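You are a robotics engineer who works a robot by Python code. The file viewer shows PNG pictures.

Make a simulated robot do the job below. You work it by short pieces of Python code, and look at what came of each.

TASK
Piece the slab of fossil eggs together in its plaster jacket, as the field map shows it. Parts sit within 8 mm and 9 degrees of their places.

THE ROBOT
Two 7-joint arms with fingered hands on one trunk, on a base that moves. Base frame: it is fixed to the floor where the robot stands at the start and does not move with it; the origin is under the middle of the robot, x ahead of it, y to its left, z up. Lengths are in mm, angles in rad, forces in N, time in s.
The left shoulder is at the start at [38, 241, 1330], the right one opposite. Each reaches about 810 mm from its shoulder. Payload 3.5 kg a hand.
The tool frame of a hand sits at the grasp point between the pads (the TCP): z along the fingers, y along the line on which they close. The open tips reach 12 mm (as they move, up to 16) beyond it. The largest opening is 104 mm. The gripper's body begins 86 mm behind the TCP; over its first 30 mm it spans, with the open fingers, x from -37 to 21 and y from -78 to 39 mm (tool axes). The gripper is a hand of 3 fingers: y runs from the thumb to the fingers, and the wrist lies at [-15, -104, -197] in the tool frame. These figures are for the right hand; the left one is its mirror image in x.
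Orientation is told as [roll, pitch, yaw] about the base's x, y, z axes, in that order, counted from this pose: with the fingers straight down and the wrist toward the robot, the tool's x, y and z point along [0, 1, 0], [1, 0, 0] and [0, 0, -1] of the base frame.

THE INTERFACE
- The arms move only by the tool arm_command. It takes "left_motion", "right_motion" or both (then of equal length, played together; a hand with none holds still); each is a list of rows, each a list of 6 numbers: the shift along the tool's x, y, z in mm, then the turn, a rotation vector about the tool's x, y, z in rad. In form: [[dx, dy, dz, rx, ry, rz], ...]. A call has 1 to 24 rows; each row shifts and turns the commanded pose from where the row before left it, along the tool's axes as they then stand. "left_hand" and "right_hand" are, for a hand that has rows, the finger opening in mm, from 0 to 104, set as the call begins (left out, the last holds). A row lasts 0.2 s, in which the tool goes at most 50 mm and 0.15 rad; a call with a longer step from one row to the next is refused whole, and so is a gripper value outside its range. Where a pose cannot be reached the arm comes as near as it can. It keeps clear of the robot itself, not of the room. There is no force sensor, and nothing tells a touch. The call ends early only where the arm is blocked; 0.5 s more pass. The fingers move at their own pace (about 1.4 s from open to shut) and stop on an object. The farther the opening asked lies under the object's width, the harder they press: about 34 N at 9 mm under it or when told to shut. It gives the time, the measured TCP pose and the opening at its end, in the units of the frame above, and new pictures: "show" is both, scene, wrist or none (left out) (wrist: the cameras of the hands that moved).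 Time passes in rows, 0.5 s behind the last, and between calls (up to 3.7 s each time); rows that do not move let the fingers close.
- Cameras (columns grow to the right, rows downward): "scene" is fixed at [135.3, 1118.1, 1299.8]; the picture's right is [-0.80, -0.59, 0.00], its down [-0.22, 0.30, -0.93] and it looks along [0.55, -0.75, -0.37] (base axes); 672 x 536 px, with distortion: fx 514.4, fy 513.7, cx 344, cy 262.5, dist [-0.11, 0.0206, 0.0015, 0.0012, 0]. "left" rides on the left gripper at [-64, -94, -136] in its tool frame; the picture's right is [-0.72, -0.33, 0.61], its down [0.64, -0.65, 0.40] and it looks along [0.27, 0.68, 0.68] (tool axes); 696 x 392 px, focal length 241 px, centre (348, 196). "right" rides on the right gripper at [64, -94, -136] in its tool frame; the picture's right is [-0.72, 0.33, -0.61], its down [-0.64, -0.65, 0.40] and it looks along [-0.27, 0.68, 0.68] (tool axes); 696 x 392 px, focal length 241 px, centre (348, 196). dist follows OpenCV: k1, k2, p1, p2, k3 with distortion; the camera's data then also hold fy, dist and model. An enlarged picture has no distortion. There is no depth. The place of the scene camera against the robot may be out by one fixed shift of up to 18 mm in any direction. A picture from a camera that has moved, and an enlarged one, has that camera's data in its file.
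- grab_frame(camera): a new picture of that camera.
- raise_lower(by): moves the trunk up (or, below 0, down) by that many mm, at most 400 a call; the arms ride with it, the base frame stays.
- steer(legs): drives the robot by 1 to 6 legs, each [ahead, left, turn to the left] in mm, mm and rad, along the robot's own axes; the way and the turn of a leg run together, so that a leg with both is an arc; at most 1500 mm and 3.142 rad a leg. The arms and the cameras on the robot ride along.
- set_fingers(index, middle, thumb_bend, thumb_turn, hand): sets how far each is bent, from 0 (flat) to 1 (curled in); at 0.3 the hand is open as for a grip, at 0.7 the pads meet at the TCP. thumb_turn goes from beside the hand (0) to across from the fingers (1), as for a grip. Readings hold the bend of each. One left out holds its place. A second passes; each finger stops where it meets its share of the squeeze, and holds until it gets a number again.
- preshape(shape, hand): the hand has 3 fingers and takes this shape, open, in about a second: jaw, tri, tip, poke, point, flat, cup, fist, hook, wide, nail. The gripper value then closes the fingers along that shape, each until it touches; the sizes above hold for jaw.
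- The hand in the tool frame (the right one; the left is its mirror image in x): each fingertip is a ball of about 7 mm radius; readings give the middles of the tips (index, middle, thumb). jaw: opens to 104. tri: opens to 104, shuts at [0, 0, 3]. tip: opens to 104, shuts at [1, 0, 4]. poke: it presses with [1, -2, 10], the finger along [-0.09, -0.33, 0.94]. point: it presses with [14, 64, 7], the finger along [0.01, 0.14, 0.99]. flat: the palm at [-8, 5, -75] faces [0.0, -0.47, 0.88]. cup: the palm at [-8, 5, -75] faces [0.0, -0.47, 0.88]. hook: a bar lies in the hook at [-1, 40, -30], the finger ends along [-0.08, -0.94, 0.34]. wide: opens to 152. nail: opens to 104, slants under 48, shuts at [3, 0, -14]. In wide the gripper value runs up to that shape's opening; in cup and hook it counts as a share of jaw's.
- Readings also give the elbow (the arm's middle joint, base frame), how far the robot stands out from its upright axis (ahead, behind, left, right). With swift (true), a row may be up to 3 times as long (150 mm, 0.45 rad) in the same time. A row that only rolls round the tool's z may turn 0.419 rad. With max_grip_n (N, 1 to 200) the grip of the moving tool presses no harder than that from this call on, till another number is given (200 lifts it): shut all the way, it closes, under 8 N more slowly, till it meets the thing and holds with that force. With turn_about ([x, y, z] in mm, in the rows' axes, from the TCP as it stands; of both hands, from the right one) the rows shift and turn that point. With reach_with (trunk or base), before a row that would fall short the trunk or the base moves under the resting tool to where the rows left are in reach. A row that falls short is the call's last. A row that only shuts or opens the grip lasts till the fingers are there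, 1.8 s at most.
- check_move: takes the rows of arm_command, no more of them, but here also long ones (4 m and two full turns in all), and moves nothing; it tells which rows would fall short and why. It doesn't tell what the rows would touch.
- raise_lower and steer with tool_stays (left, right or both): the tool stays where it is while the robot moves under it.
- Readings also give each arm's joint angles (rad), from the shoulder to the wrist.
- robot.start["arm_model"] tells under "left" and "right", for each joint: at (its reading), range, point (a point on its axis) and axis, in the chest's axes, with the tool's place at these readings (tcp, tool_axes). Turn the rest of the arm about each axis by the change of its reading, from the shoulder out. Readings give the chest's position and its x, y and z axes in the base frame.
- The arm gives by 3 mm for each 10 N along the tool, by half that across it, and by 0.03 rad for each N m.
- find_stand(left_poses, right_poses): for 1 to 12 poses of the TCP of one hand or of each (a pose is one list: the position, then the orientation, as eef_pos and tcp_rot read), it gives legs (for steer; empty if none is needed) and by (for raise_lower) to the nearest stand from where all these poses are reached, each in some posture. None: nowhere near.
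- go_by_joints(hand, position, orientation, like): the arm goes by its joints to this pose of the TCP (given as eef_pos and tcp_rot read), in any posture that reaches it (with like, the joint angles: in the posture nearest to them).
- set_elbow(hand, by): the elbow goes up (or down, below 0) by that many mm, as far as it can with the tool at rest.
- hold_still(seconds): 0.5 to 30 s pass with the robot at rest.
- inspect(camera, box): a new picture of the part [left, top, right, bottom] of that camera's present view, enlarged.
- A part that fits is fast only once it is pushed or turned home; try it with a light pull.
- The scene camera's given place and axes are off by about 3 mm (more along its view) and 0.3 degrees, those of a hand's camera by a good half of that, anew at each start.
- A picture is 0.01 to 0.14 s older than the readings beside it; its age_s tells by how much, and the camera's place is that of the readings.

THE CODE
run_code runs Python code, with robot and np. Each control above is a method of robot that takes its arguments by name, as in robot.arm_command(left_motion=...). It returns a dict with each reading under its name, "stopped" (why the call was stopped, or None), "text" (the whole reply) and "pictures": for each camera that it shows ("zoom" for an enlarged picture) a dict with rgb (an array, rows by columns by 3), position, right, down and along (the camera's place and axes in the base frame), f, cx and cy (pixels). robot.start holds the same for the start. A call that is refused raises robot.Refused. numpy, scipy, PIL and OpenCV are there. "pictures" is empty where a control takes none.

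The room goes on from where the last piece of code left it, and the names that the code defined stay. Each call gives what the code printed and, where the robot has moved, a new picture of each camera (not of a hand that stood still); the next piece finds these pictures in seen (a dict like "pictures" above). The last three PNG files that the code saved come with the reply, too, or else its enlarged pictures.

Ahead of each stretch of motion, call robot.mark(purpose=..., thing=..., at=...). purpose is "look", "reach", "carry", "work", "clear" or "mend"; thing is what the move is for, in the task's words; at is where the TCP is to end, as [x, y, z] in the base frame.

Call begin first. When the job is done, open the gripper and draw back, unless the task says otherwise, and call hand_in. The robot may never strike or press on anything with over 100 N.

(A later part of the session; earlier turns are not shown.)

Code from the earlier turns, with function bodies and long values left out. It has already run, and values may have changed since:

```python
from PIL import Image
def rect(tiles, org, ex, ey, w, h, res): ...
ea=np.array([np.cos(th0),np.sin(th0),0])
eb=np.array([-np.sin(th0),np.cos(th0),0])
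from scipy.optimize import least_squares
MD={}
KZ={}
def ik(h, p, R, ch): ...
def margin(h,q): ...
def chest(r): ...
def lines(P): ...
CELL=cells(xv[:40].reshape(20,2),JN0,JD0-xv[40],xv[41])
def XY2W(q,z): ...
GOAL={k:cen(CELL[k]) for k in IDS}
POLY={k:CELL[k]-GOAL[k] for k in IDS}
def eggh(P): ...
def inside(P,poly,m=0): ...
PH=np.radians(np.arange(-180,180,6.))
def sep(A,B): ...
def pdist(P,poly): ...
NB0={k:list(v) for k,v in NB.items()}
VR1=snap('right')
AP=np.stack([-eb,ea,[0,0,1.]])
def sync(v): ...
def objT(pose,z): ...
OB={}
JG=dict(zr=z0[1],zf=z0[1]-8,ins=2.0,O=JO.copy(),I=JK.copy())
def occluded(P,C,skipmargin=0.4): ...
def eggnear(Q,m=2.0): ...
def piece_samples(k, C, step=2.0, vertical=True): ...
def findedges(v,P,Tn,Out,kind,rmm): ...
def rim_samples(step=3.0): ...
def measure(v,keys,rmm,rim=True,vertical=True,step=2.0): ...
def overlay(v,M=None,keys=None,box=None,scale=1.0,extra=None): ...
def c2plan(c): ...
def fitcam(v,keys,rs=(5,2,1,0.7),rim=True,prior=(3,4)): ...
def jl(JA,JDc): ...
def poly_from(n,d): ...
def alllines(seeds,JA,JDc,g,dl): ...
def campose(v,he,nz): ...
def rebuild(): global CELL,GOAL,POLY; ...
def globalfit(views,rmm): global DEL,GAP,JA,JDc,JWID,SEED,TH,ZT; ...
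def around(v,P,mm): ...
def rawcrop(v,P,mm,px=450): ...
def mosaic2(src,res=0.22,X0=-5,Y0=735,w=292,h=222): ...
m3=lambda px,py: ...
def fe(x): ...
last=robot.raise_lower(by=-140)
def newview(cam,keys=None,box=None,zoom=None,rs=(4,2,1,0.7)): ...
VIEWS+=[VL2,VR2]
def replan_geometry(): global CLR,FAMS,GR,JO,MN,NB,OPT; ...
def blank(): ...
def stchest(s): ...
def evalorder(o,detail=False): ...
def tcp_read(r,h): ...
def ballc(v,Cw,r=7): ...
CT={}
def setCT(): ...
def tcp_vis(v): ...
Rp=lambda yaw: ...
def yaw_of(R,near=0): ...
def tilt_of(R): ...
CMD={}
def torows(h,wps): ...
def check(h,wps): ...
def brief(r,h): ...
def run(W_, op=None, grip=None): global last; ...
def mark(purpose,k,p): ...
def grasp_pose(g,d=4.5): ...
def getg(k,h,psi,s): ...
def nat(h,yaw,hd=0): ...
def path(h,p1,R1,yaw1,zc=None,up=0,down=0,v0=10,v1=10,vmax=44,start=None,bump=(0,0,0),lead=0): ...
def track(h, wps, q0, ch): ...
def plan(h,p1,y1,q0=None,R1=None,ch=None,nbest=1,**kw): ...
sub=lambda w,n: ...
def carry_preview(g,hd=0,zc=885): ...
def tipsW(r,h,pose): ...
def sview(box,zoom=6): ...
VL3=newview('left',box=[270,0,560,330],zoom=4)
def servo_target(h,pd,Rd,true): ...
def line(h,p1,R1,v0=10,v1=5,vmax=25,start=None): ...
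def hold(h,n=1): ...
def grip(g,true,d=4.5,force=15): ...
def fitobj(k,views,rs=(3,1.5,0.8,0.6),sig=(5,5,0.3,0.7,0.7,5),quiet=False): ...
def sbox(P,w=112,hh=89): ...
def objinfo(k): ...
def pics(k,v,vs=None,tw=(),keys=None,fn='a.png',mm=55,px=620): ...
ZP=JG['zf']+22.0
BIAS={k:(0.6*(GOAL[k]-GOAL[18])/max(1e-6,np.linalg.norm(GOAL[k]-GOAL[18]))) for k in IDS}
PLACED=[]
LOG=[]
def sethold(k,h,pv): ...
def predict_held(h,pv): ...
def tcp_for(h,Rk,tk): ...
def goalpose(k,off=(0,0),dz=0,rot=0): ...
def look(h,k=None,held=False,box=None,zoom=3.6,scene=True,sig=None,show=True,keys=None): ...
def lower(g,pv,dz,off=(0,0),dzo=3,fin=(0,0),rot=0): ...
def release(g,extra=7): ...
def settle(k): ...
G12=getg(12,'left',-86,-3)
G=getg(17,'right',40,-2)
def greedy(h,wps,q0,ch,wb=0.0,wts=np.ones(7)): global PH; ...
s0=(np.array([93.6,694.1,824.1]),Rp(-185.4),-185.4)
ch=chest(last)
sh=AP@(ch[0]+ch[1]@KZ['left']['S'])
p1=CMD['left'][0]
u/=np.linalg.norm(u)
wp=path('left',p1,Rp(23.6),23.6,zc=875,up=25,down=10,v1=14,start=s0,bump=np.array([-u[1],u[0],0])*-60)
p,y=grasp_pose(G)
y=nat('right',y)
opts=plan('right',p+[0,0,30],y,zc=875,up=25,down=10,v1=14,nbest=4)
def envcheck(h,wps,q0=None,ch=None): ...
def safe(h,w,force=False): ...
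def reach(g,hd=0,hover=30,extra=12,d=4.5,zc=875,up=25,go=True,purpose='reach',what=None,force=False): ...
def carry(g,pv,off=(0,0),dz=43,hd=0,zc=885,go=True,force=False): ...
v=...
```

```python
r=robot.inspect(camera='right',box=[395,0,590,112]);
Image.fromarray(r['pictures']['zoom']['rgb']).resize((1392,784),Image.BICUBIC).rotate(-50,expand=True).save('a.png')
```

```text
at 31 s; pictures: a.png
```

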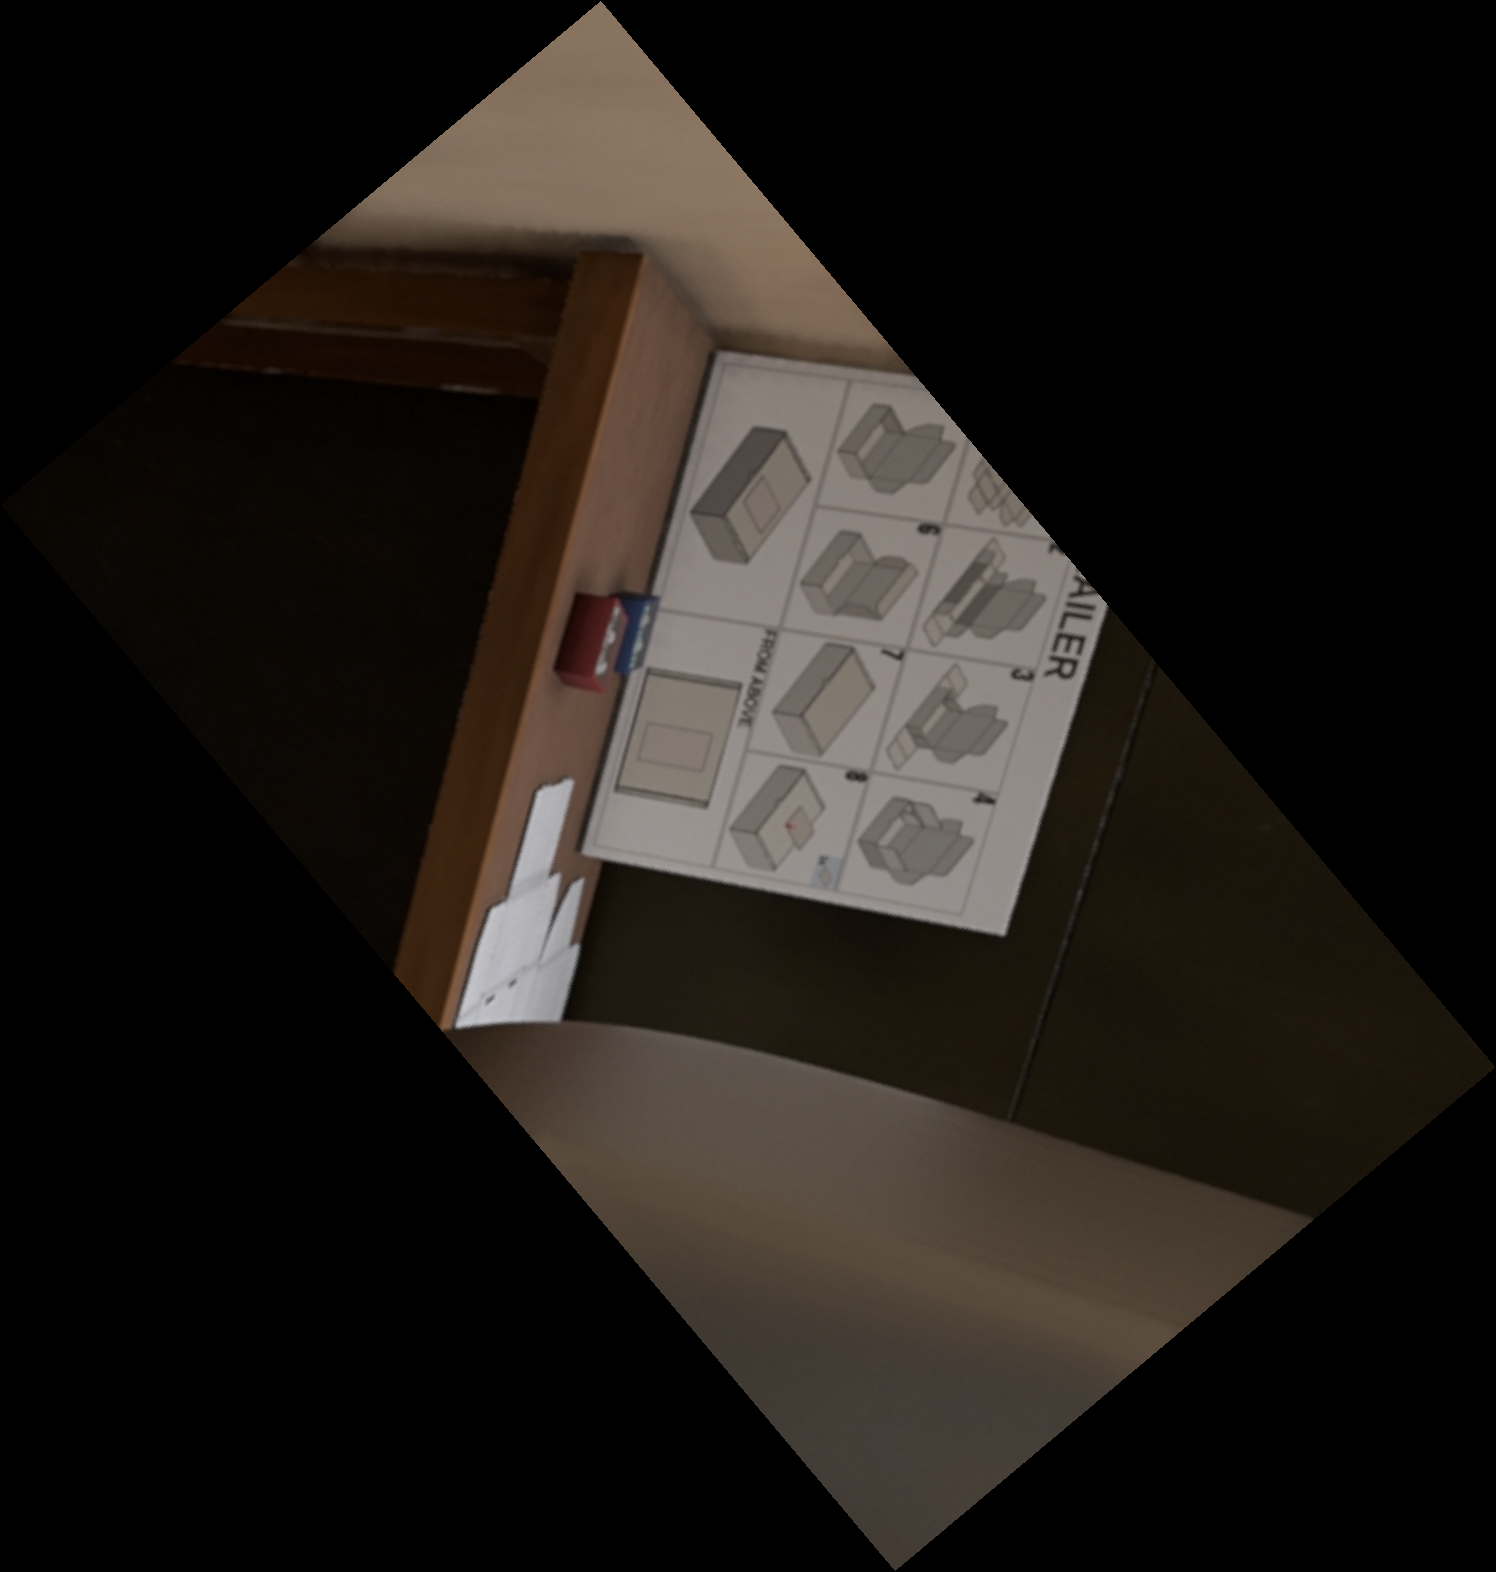

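```python
def recal():
    D=[(v['cam'],v['C'],tcp_read(v['read'],v['cam'])) for v in VIEWS[3:]+[VL3] if v['cam']!='scene']+[(l[0],l[4],l[3]) for l in LOG]
    def f(x):
        r=[]
        for h,C,(p,R) in D:
            t=np.r_[x[:2] if h=='left' else x[2:4],0]+CT[h][0];q=p+R@t;r+=list((q+np.r_[x[4:6],0]+x[6]/1000*np.array([-(q[1]-620),q[0]-140,0])+x[7]/1000*(q-[140,620,0])-C)[:2])
        return np.r_[r,x[:4]*0.3,x[4:]*0.2]
    s=least_squares(f,np.zeros(8));print('recal',s.x,'rms',np.sqrt(np.mean(s.fun[:-8]**2)).round(2))
    for h,d in (('left',s.x[:2]),('right',s.x[2:4])): CT[h]=(CT[h][0]+np.r_[d,0],CT[h][1])
    return s.x
x=recal();print(CT['left'][0],CT['right'][0])
pv=tcp_vis(v);grip(G,pv)
v,pv=look('right',17);sethold(17,'right',pv)
```

```text
recal [-1.  -1.  -0.6 -2.  -0.1  1.3  1.1  0.4] rms 0.41
[ -64.9  -95.7 -134.4] [  63.8  -95.7 -137.1]
t 32.2 right read [426.  679.3 810.1] yaw 190.4 tilt [0.1 0.1] cmd [427.9 678.8 810.2] 190.6 open 57.2 tips [[5.4, 36.7, 3.8], [-11.1, 35.7, 3.5], [0.0, -37.0, 2.8]] q [1.4, 0.58, -1.68, 1.25, 1.72, -1.79, -2.62] elbow [ 542.9  563.9 1104. ] chest z 1192.0 stopped None
t 33.3 right read [427.  679.  808.4] yaw 190.4 tilt [0.2 0.1] cmd [427.9 678.8 810.2] 190.6 open 43.6 tips [[6.1, 27.2, 4.0], [-10.6, 27.3, 3.5], [0.8, -28.6, 3.0]] q [1.4, 0.58, -1.68, 1.25, 1.72, -1.79, -2.63] elbow [ 542.9  563.9 1104. ] chest z 1192.0 stopped None
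right corr [-1.4  3.8 -1.6  0.6 -1.5  0.7] 183 0.044
  tcp [427.07, 681.11, 808.09] yaw 190.36 tilt [0.1 0.3] vis-read [ 0.   2.1 -0.3] vis-cmd [-0.8  2.3 -2.1]
  fit 17: d [-0.17, 0.42, -0.3, -0.28, 0.26, 0.03] sd [0.12, 0.19, 0.19, 0.51, 0.39, 0.42] n [(100, 145), (36, 82)] med 0.10
   17: pos [429.41, 677.92, 808.48] rot 150.60 tilt [0.32, 0.29]
   tips under top [-4.5 -4.1 -3.2]  to goal [379.32, -8.66, -14.51]
at 33 s; pictures: scene, right, a.png
```

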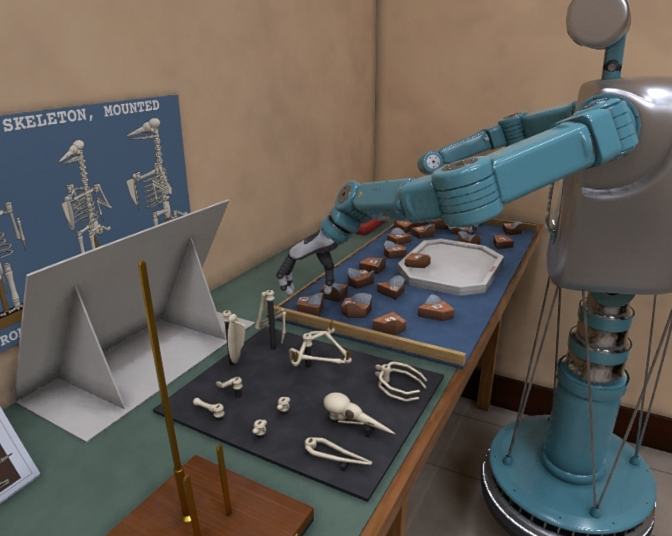

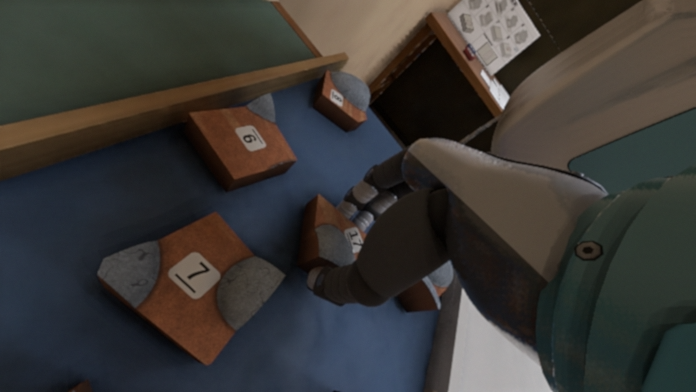

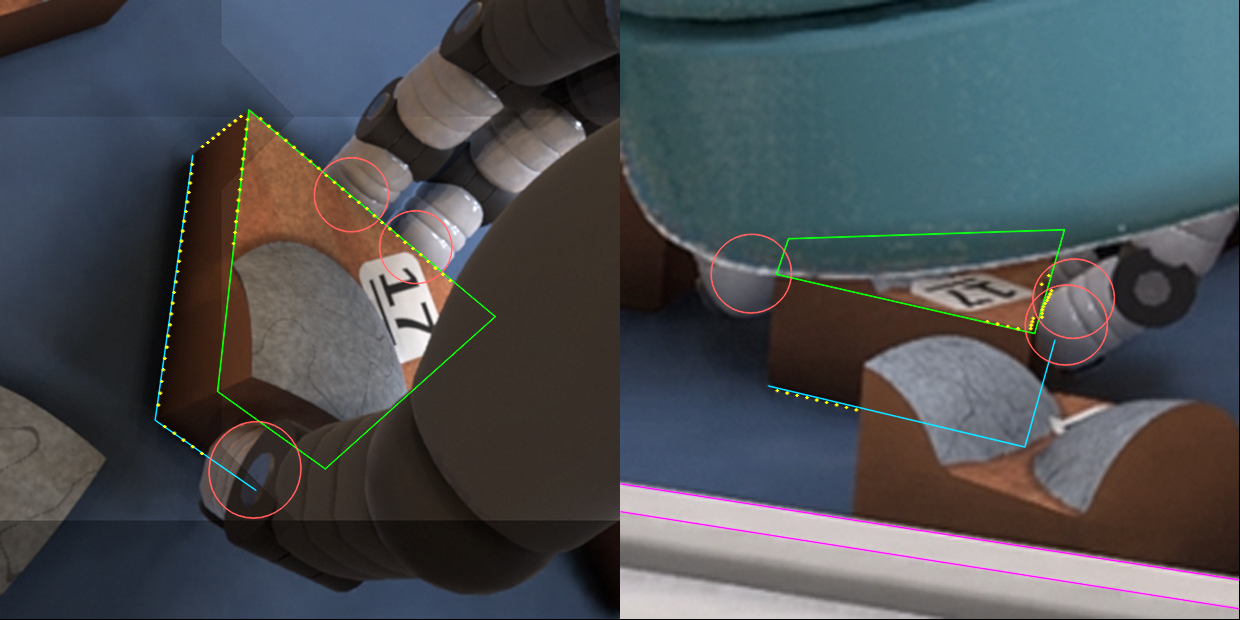

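```python
def cur_poly(j): R,t=OB[j];return POLY[j]@R[:2,:2].T+t[:2]
def wallpoly(): n,d=lines(JG['I']);return poly_from(n,d-2.25)
def clearances(k,P):
    o={j:sep(P,cur_poly(j)) for j in PLACED if j!=k and j in NB0[k]};n,d=lines(wallpoly());o['wall']=(d-P@n.T).min();return o
def freedir(k,wall=True,rmax=4,want=2.0):
    best=None
    for r in np.arange(0,rmax+.01,0.5):
        for t in np.linspace(0,2*np.pi,36,endpoint=False):
            o=r*np.array([np.cos(t),np.sin(t)]);c=clearances(k,CELL[k]+BIAS[k]+o)
            m=min([x for j,x in c.items() if wall or j!='wall']+[9]);s=min(m,want)-0.05*r
            if best is None or s>best[0]: best=(s,o,m)
    print('  at goal',{j:round(float(x),2) for j,x in clearances(k,CELL[k]+BIAS[k]).items()},'offset',best[1],'clr',round(best[2],2));return best[1]
OFF=freedir(17)
if carry(G,pv,off=OFF): v,pv=look('right',17,held=True,keys=[17,13]);sethold(17,'right',pv)
```

```text
at goal {13: 0.43, 'wall': 0.29} offset [-1.2 -3.3] clr 2.05
 plan right: cost 7.1 margin 0.17 bump 0,60 lead 0 rows 24 q end [0.72, -0.08, -0.93, 1.71, 0.24, -1.49, 0.37] elbow [354.5 487.3 948.4] maxX 554
  env ok n 24/24 elbow X 411..555 zmin 1084 wrist/cam X 66..473 Ymax 784 minmargin 0.15 qend [1.36, 0.13, -1.61, 1.71, 0.68, -1.16, 1.04]
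t 38.5 right read [ 51.7 681.5 866.3] yaw 39.7 tilt [0.4 0.6] cmd [ 53.  680.1 867. ] 39.8 open 40.1 tips [[6.1, 27.2, 4.0], [-10.6, 27.3, 3.5], [-0.1, -28.0, 3.1]] q [1.44, 0.11, -1.69, 1.7, 0.72, -1.1, 1.09] elbow [ 409.6  598.1 1104.9] chest z 1191.5 stopped None
right corr [ 0.9 -0.2  0.1 -0.6 -0.6  0. ] 592 0.088
  tcp [52.1, 683.22, 865.72] yaw 39.62 tilt [0.5 0.6] vis-read [ 0.4  1.7 -0.6] vis-cmd [-1.   3.2 -1.3]
  fit 17: d [0.09, 0.03, 0.08, 0.35, -0.65, -0.13] sd [0.11, 0.13, 0.23, 0.45, 0.48, 0.31] n [(86, 145), (50, 171)] med 0.06
   17: pos [48.58, 684.9, 866.17] rot -0.26 tilt [-0.78, -0.19]
   tips under top [-4.4 -4.3 -3.5]  to goal [-1.5, -1.68, 43.18]
at 38 s; pictures: scene, right, a.png
```

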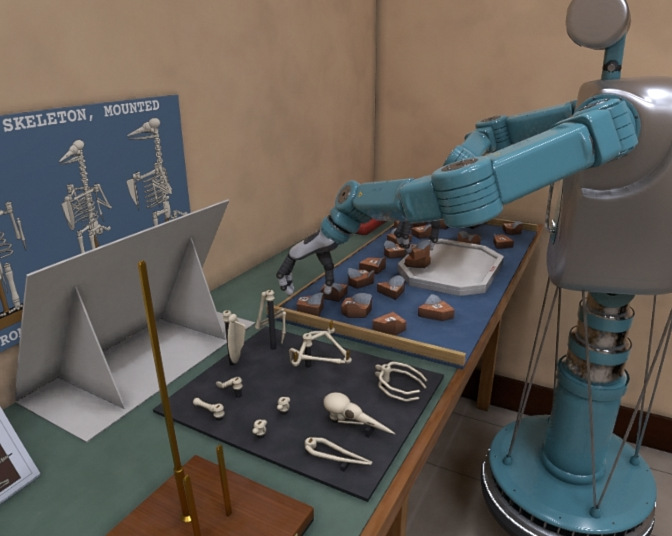

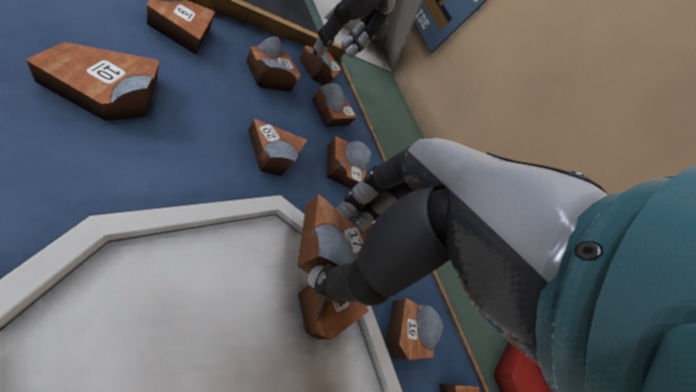

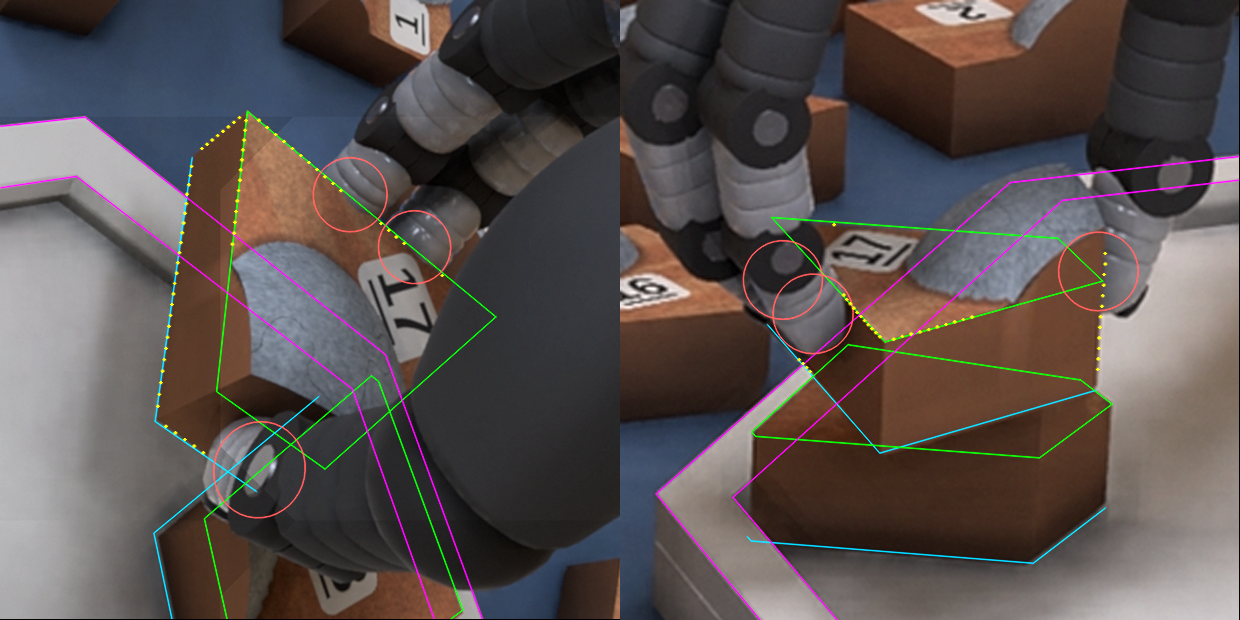

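```python
def tipneeds(g,pv,R_=9.5,stroke=4):
    # lowest release height at which the fingertips stay over the placed neighbours
    h=g['h'];k=g['k'];p,R=tcp_for(h,*goalpose(k));tw=tipsW(last,h,(p,R));yv=R[:2,1];out=[];need_=0
    gx,gy=np.meshgrid(np.arange(-12,12.1,1.),np.arange(-12,12.1,1.));D=np.stack([gx.ravel(),gy.ravel()],1);rr=np.linalg.norm(D,axis=1);D=D[rr<8.5];rr=rr[rr<8.5]
    for t,sg in zip(tw,(1,1,-1)):
        c0_=t[:2]+yv*sg*1.5;nd={}
        P=np.vstack([c0_+yv*sg*o+D for o in(0,stroke/2,stroke)]);hh=np.tile(np.sqrt(8.5**2-rr**2),3)
        N=np.array([c0_+yv*sg*o+R[:2,0]*a for o in np.arange(1,6+stroke,1.) for a in(-4,0,4)]);P=np.vstack([P,N]);hh=np.r_[hh,np.full(len(N),R_)]
        for j in PLACED:
            if j==k: continue
            Rj,tj=OB[j];L=(P-tj[:2])@Rj[:2,:2];m=inside(L,POLY[j])
            if m.any(): nd[j]=round(float((eggh(L[m]+GOAL[j])+hh[m]).max()+ZP-t[2]),1)
        m=inside(P,JG['O'])&~inside(P,JG['I'])
        if m.any(): nd['rim']=round(float(hh[m].max()+JG['zr']-t[2]),1)
        out.append(nd);need_=max([need_]+list(nd.values()))
    print('  tip needs',out);return need_
print(tipneeds(G,pv))
lower(G,pv,1.0,off=OFF,fin=(-0.1,-0.2))
v,pv=look('right',17,held=True,keys=[17,13]);print(clearances(17,cur_poly(17)))
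```

```text
tip needs [{'rim': 0.6}, {'rim': 0.5}, {}]
0.6
t 40.2 right read [ 54.5 683.1 823.7] yaw 39.7 tilt [-0.1  1.3] cmd [ 54.5 681.6 824.8] 40.0 open 40.1 tips [[6.1, 27.2, 4.0], [-10.6, 27.3, 3.5], [-0.1, -28.0, 3.1]] q [1.35, 0.12, -1.73, 1.63, 0.63, -1.02, 1.09] elbow [ 408.   592.6 1076.4] chest z 1191.5 stopped None
right corr [ 1.7 -0.3 -0.9  0.9  0.4 -0. ] 504 0.088
  tcp [53.76, 684.13, 822.74] yaw 39.67 tilt [-0.1  1.3] vis-read [-0.7  1.  -1. ] vis-cmd [-0.7  2.6 -2.1]
  fit 17: d [0.05, 0.03, -0.25, 0.03, 0.1, 0.06] sd [0.11, 0.13, 0.24, 0.43, 0.48, 0.33] n [(85, 145), (63, 130)] med 0.06
   17: pos [50.3, 685.83, 823.0] rot -0.16 tilt [0.22, -0.22]
   tips under top [-4.2 -4.1 -3.2]  to goal [0.21, -0.75, 0.01]
{13: np.float64(0.33059921533737224), 'wall': np.float64(0.9179793638892306)}
at 40 s; pictures: scene, right, a.png
```

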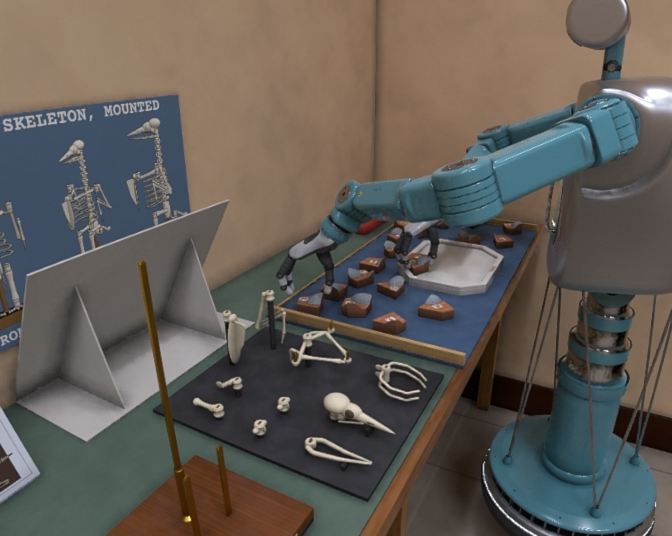

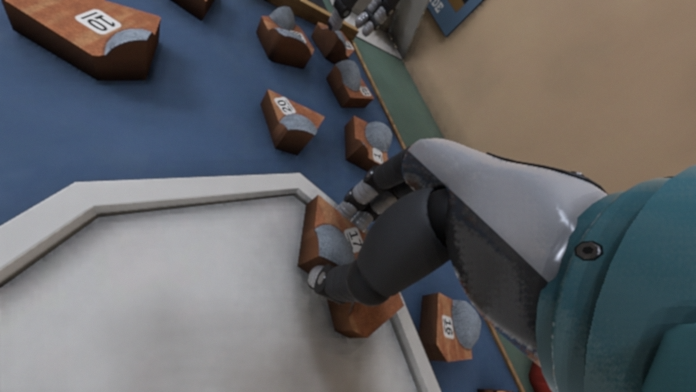

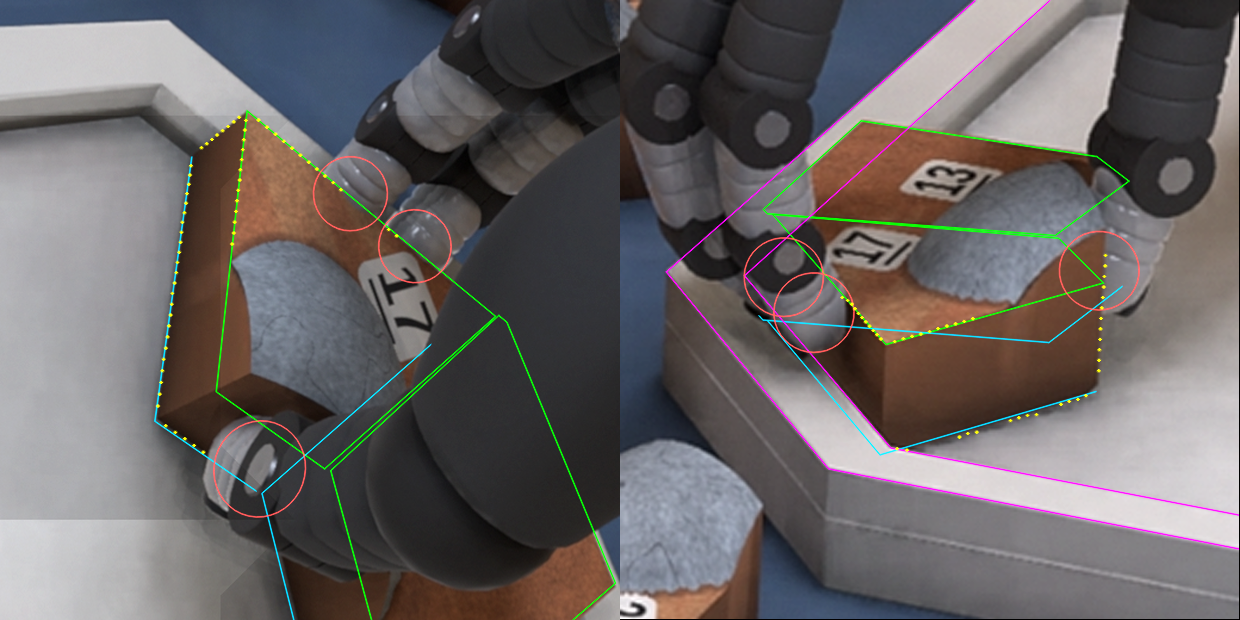

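```python
release(G);settle(17)
for s in (4,5,6,7,8): g=getg(16,'right',85,s);print(s,{a:g[a] for a in('s','mg','H')},(g['balls']+GOAL[16]).tolist().__len__(),pdist(g['balls']+GOAL[16],cur_poly(17)))
G=getg(16,'right',85,6)
def refit_placed(v,keys,vs=None):
    for j in keys:
        old_=OB[j];o=fitobj(j,[v]+([vs] if vs else []),rs=(1.5,0.8,0.6),sig=(0.7,0.7,0.05,0.05,0.05,1),quiet=True)
        if o is None: continue
        settle(j);R,t=OB[j];print(f'   {j}: off nominal {np.round(t[:2]-GOAL[j],2).tolist()} rot {np.degrees(np.arctan2(R[1,0],R[0,0])):.2f} moved {np.round(o[0][[0,1,5]],2).tolist()} sd {np.round(o[1][[0,1,5]],2).tolist()} n {o[2]} med {o[3]:.2f}')
if reach(G):
    v,pv=look('right',16,scene=False,sig=(1,1,0.2,0.2,0.2,1));refit_placed(v,PLACED)
```

```text
t 41.4 right read [ 54.3 683.2 823.8] yaw 39.7 tilt [-0.1  1.4] cmd [ 54.5 681.6 824.8] 40.0 open 52.9 tips [[6.3, 34.0, 4.6], [-11.0, 33.9, 4.4], [-0.3, -34.6, 3.5]] q [1.35, 0.12, -1.73, 1.63, 0.63, -1.02, 1.1] elbow [ 408.   592.6 1076.4] chest z 1191.5 stopped None
4 {'s': np.float64(4.0), 'mg': np.float64(3.744473540138066), 'H': {17: np.float64(14.949607290795775), 14: np.float64(15.37230984114987), 11: np.float64(17.22247562740901)}} 3 [21.8  6.1 56.6]
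5 {'s': np.float64(5.0), 'mg': np.float64(4.744473540138067), 'H': {17: np.float64(13.581952259408723), 14: np.float64(14.665618121130246), 11: np.float64(17.54097063351154)}} 3 [22.8  7.  57.4]
6 {'s': np.float64(6.0), 'mg': np.float64(4.7885366823959234), 'H': {14: np.float64(13.866040364827356), 11: np.float64(17.817750038873648), 18: np.float64(13.959836630685105)}} 3 [23.8  7.9 58.2]
7 {'s': np.float64(7.0), 'mg': np.float64(3.754072492575421), 'H': {14: np.float64(13.018725050207218), 11: np.float64(18.08402454212423), 18: np.float64(15.613873485358669)}} 3 [24.7  8.8 58.9]
8 {'s': np.float64(8.0), 'mg': np.float64(2.7196083027549207), 'H': {14: np.float64(12.064453657090455), 11: np.float64(18.304333107754523), 18: np.float64(16.70161459934963)}} 3 [25.7  9.7 59.7]
 plan right: cost 2.6 margin 0.53 bump 0,0 lead 0 rows 7 q end [1.34, 0.35, -1.53, 1.42, 1.07, -0.8, 0.28] elbow [ 479.7  581.6 1083.4] maxX 483
  env ok n 7/7 elbow X 411..482 zmin 1083 wrist/cam X 69..249 Ymax 733 minmargin 0.52 qend [1.44, 0.35, -1.69, 1.42, 1.14, -0.71, 0.35]
t 42.2 right read [ 53.3 683.2 850. ] yaw 39.7 tilt [-0.2  1.4] cmd [ 54.5 681.6 851.7] 40.0 open 52.8 tips [[6.3, 34.0, 4.6], [-11.0, 33.9, 4.4], [-0.3, -34.6, 3.5]] q [1.4, 0.12, -1.71, 1.68, 0.69, -1.06, 1.1] elbow [ 408.4  593.4 1095.4] chest z 1191.6 stopped None
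t 43.7 right read [158.7 788.  838.1] yaw 50.8 tilt [-0.1  0. ] cmd [159.  787.3 838.3] 50.8 open 67.0 tips [[5.6, 40.8, 4.4], [-11.5, 41.1, 4.2], [0.1, -40.3, 2.9]] q [1.46, 0.35, -1.72, 1.42, 1.15, -0.69, 0.36] elbow [ 479.1  592.2 1114.9] chest z 1191.9 stopped None
right corr [ 0.9 -1.1 -1.1 -0.2  1.3 -0.7] 464 0.112
  tcp [158.37, 788.93, 836.81] yaw 50.77 tilt [-0.1  0.1] vis-read [-0.3  0.9 -1.3] vis-cmd [-0.7  1.7 -1.5]
  fit 16: d [-0.05, 0.1, -0.05, 0.09, -0.09, -0.07] sd [0.08, 0.12, 0.19, 0.17, 0.17, 0.21] n [(114, 165)] med 0.04
   16: pos [162.68, 792.09, 808.79] rot -34.19 tilt [-0.09, -0.09]
   tips under top [23.7 23.8 25.1]  to goal [76.9, 147.55, -14.2]
   13: off nominal [0.33, 0.44] rot 0.48 moved [0.77, 0.01, 0.08] sd [0.07, 0.06, 0.19] n 146 med 0.10
   17: off nominal [-0.12, -0.35] rot -0.27 moved [0.08, -0.03, -0.11] sd [0.1, 0.06, 0.21] n 99 med 0.07
at 44 s; pictures: scene, right, a.png
```

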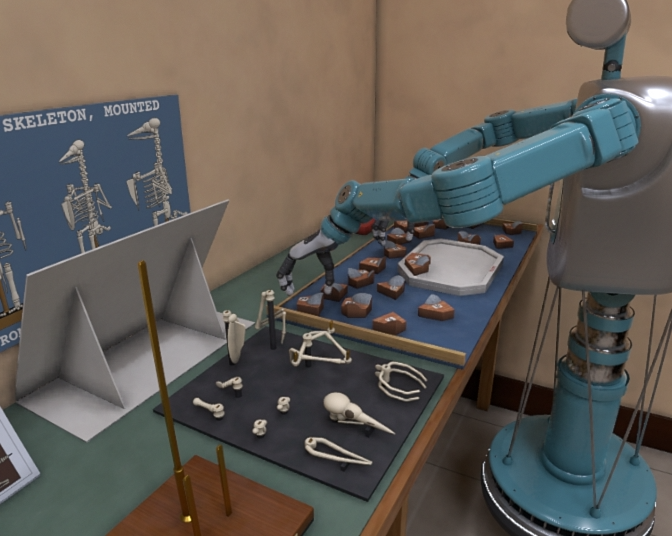

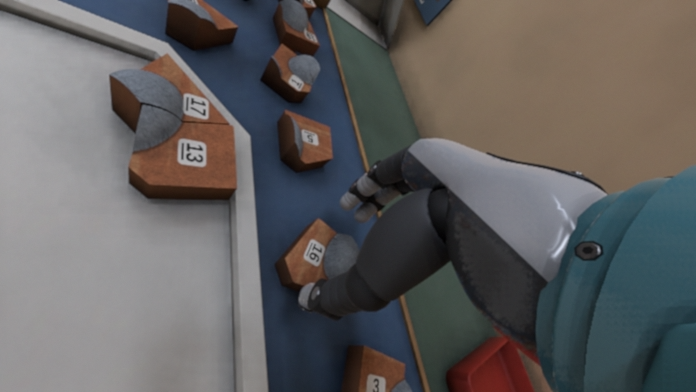

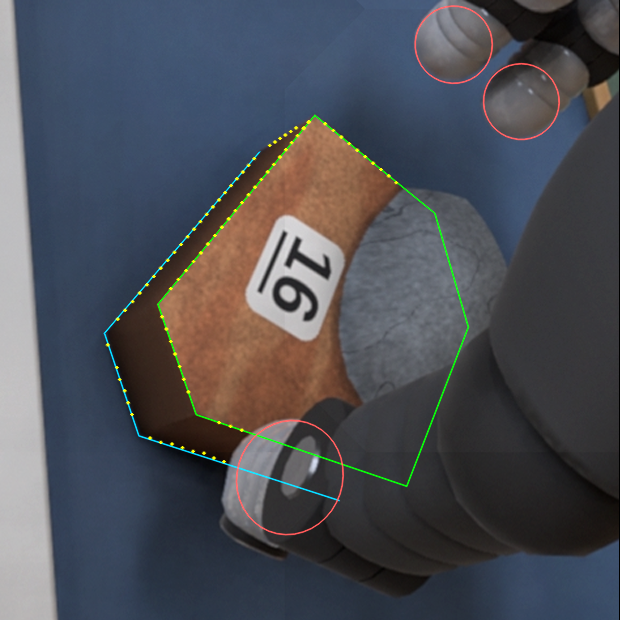

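```python
grip(G,pv,d=6)
v,pv=look('right',16);sethold(16,'right',pv);OFF=freedir(16);print(tipneeds(G,pv))
```

```text
t 44.7 right read [158.5 785.6 808.3] yaw 50.8 tilt [-0.1  0. ] cmd [159.6 785.7 808.3] 50.8 open 67.0 tips [[5.6, 40.8, 4.4], [-11.5, 41.1, 4.2], [0.1, -40.3, 2.9]] q [1.4, 0.33, -1.73, 1.37, 1.11, -0.64, 0.35] elbow [ 473.6  587.3 1094.1] chest z 1191.9 stopped None
t 45.8 right read [158.6 785.8 808.3] yaw 50.8 tilt [-0.1  0. ] cmd [159.6 785.7 808.3] 50.8 open 52.4 tips [[5.7, 31.8, 3.3], [-10.8, 33.1, 4.8], [-0.5, -34.2, 3.3]] q [1.4, 0.33, -1.73, 1.37, 1.11, -0.64, 0.35] elbow [ 473.6  587.3 1094.1] chest z 1191.8 stopped None
right corr [ 0.9  0.3 -1.4 -1.3  3.   1.4] 392 0.079
  tcp [159.05, 787.63, 807.04] yaw 50.78 tilt [-0.   0.2] vis-read [ 0.5  1.8 -1.3] vis-cmd [-0.6  1.9 -1.3]
  fit 16: d [1.08, -0.75, 0.09, 0.03, -0.21, 0.29] sd [0.08, 0.09, 0.1, 0.24, 0.2, 0.22] n [(92, 165), (117, 158)] med 0.04
   16: pos [163.76, 791.34, 808.88] rot -33.90 tilt [-0.29, -0.12]
   tips under top [-5.  -6.6 -5.2]  to goal [77.98, 146.8, -14.11]
  at goal {13: 0.65, 17: -0.18, 'wall': 47.45} offset [ 0.9 -2.3] clr 2.17
  tip needs [{}, {17: 17.5}, {}]
17.5
at 46 s; pictures: scene, right, a.png
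```

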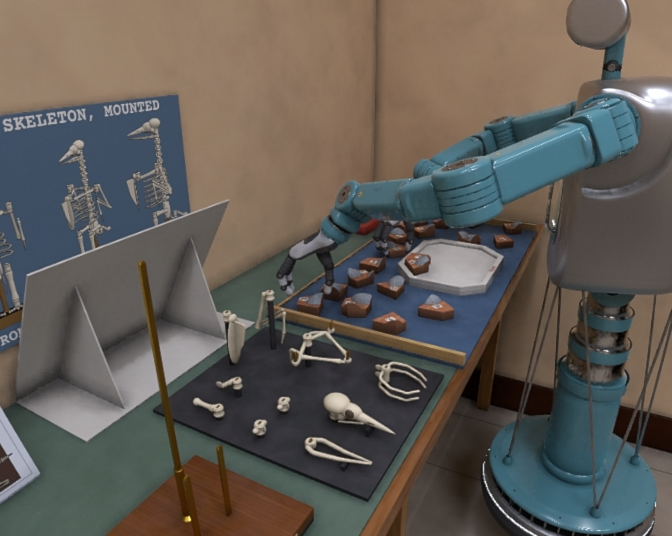

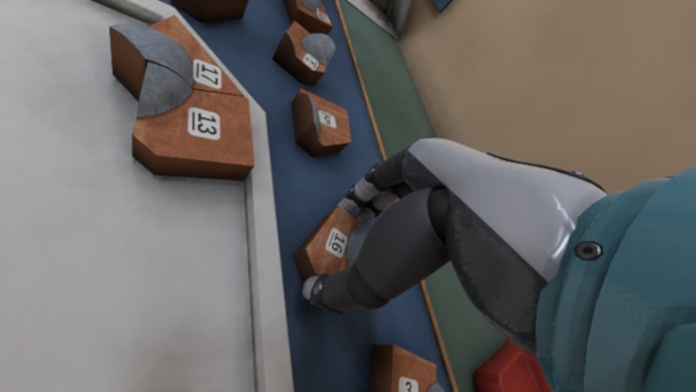

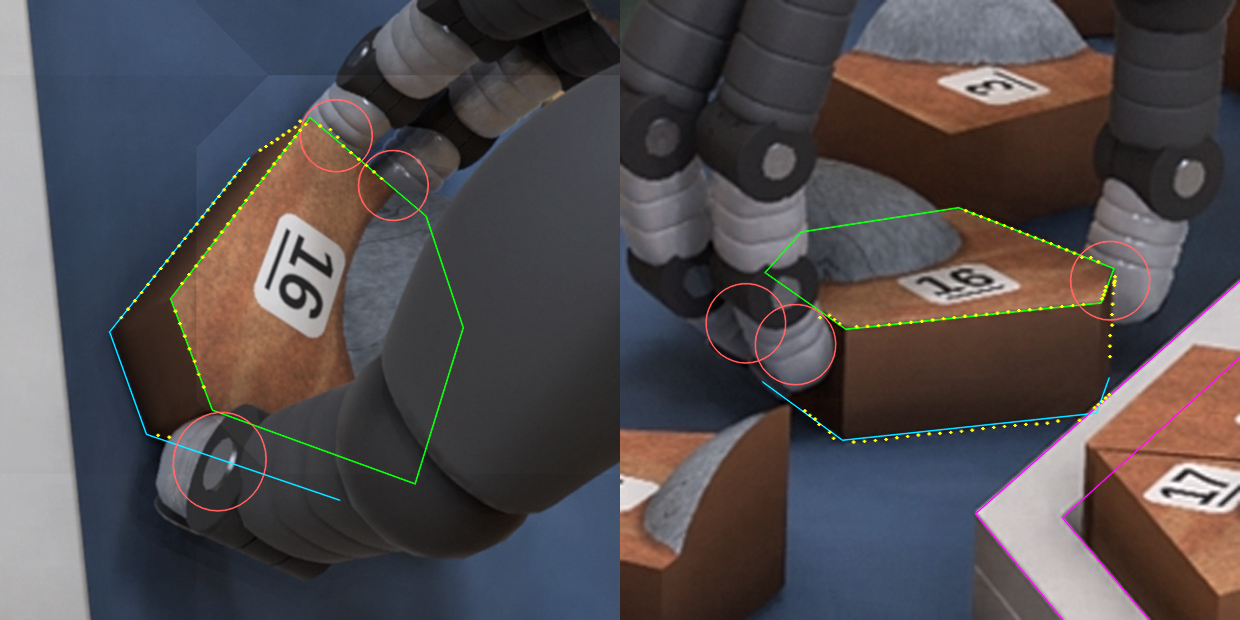

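```python
def final_off(k,want=0.45):
    best=None
    for x in np.arange(-2,2.01,0.2):
        for y in np.arange(-2,2.01,0.2):
            c=clearances(k,CELL[k]+BIAS[k]+[x,y]);m=min(c.values());s=min(m,want)-0.12*np.hypot(x,y)
            if best is None or s>best[0]: best=(s,np.array([x,y]),m,c)
    print('  final offset',best[1],{j:round(float(x),2) for j,x in best[3].items() if x<5});return best[1]
FIN=final_off(16)
if carry(G,pv,off=OFF): v,pv=look('right',16,held=True,keys=PLACED+[16]);sethold(16,'right',pv)
```

```text
final offset [ 0.4 -0.6] {13: 1.21, 17: 0.54}
 plan right: cost 2.6 margin 0.69 bump 0,0 lead 0 rows 9 q end [1.52, 0.28, -1.77, 1.75, 1.31, -0.71, 0.05] elbow [ 460.   598.7 1125.9] maxX 487
  env ok n 9/9 elbow X 461..488 zmin 1101 wrist/cam X 175..250 Ymax 732 minmargin 0.69 qend [1.5, 0.29, -1.74, 1.75, 1.3, -0.73, 0.04]
t 48.0 right read [ 83.9 635.8 863.4] yaw 84.5 tilt [-0.2  0.2] cmd [ 85.2 635.1 865.1] 84.7 open 48.3 tips [[5.7, 31.8, 3.3], [-11.0, 32.0, 4.2], [-0.1, -32.9, 3.4]] q [1.51, 0.29, -1.76, 1.75, 1.3, -0.72, 0.06] elbow [ 459.4  598.5 1125.9] chest z 1191.7 stopped None
right corr [ 0.2  1.2 -0.4 -0.2  1.8  0.2] 441 0.11
  tcp [84.55, 638.03, 862.68] yaw 84.42 tilt [-0.3  0.3] vis-read [ 0.6  2.3 -0.7] vis-cmd [-0.6  2.9 -2.4]
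  fit 16: d [-0.7, -0.61, 0.55, 0.19, 0.48, -1.42] sd [0.15, 0.09, 0.21, 0.32, 0.45, 0.25] n [(81, 165), (36, 155)] med 0.03
   16: pos [85.72, 643.12, 865.06] rot -1.68 tilt [0.58, -0.34]
   tips under top [-5.8 -6.8 -5.6]  to goal [-0.06, -1.41, 42.07]
at 48 s; pictures: scene, right, a.png
```

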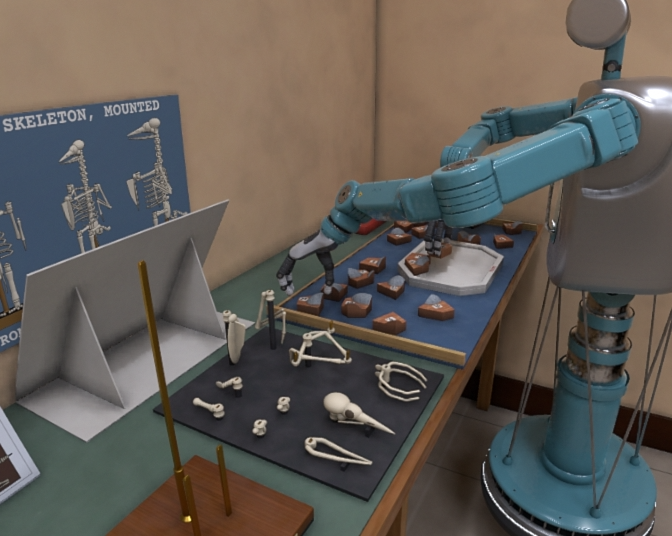

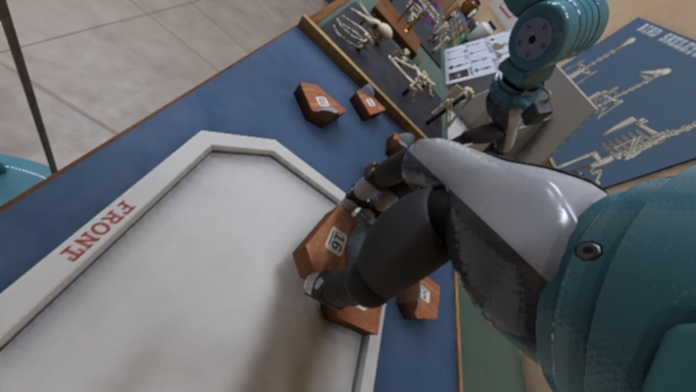

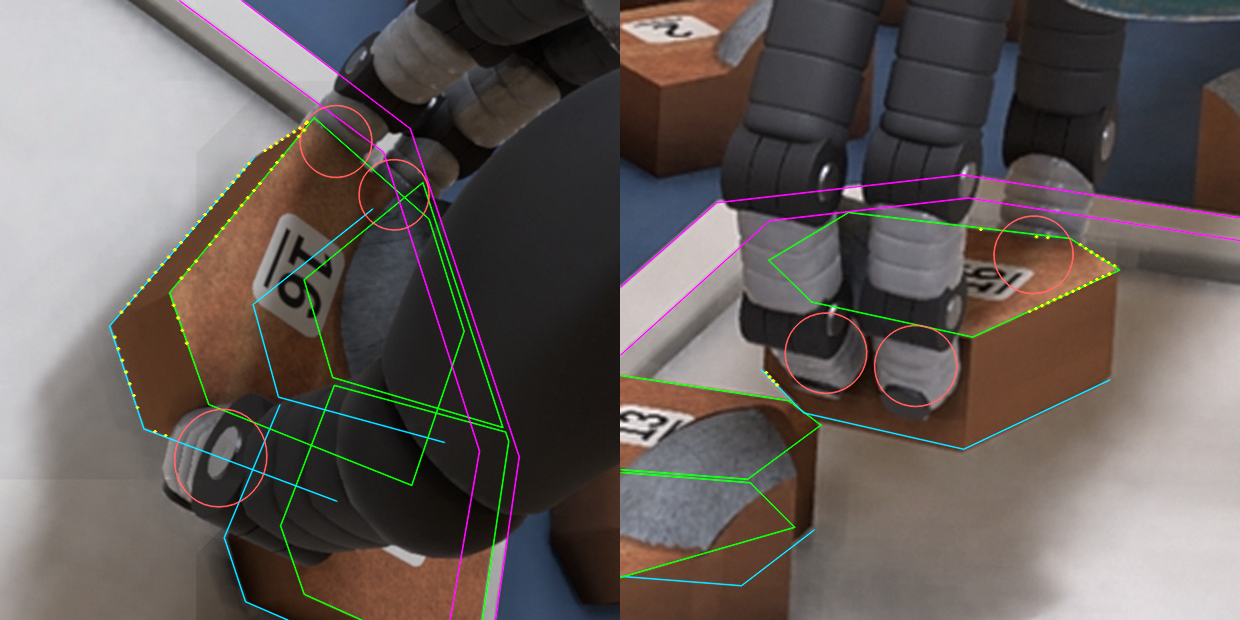

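```python
lower(G,pv,0.8,off=OFF,fin=FIN)
v,pv=look('right',16,held=True,keys=PLACED+[16]);print(clearances(16,cur_poly(16)))
```

```text
t 49.6 right read [ 84.3 636.2 822.3] yaw 86.0 tilt [0.6 0.7] cmd [ 85.8 635.9 823.8] 86.4 open 48.3 tips [[5.7, 31.8, 3.3], [-11.0, 32.0, 4.2], [-0.1, -32.9, 3.4]] q [1.45, 0.25, -1.81, 1.66, 1.32, -0.66, -0.04] elbow [ 450.4  594.9 1102.8] chest z 1191.2 stopped None
right corr [ 1.7  1.6 -0.3  0.8  0.9  0.2] 408 0.12
  tcp [84.63, 638.67, 821.5] yaw 86.02 tilt [0.6 0.7] vis-read [ 0.4  2.5 -0.8] vis-cmd [-1.2  2.8 -2.3]
  fit 16: d [-0.13, 0.07, -0.3, -0.16, -0.23, -0.07] sd [0.15, 0.08, 0.18, 0.31, 0.39, 0.23] n [(82, 165), (80, 126)] med 0.05
   16: pos [85.5, 643.88, 823.55] rot -0.14 tilt [-0.47, 0.28]
   tips under top [-5.4 -6.4 -5.4]  to goal [-0.28, -0.66, 0.56]
{13: np.float64(1.3002551974291237), 17: np.float64(0.16827308125817808), 'wall': np.float64(47.80328607717456)}
at 50 s; pictures: scene, right, a.png
```

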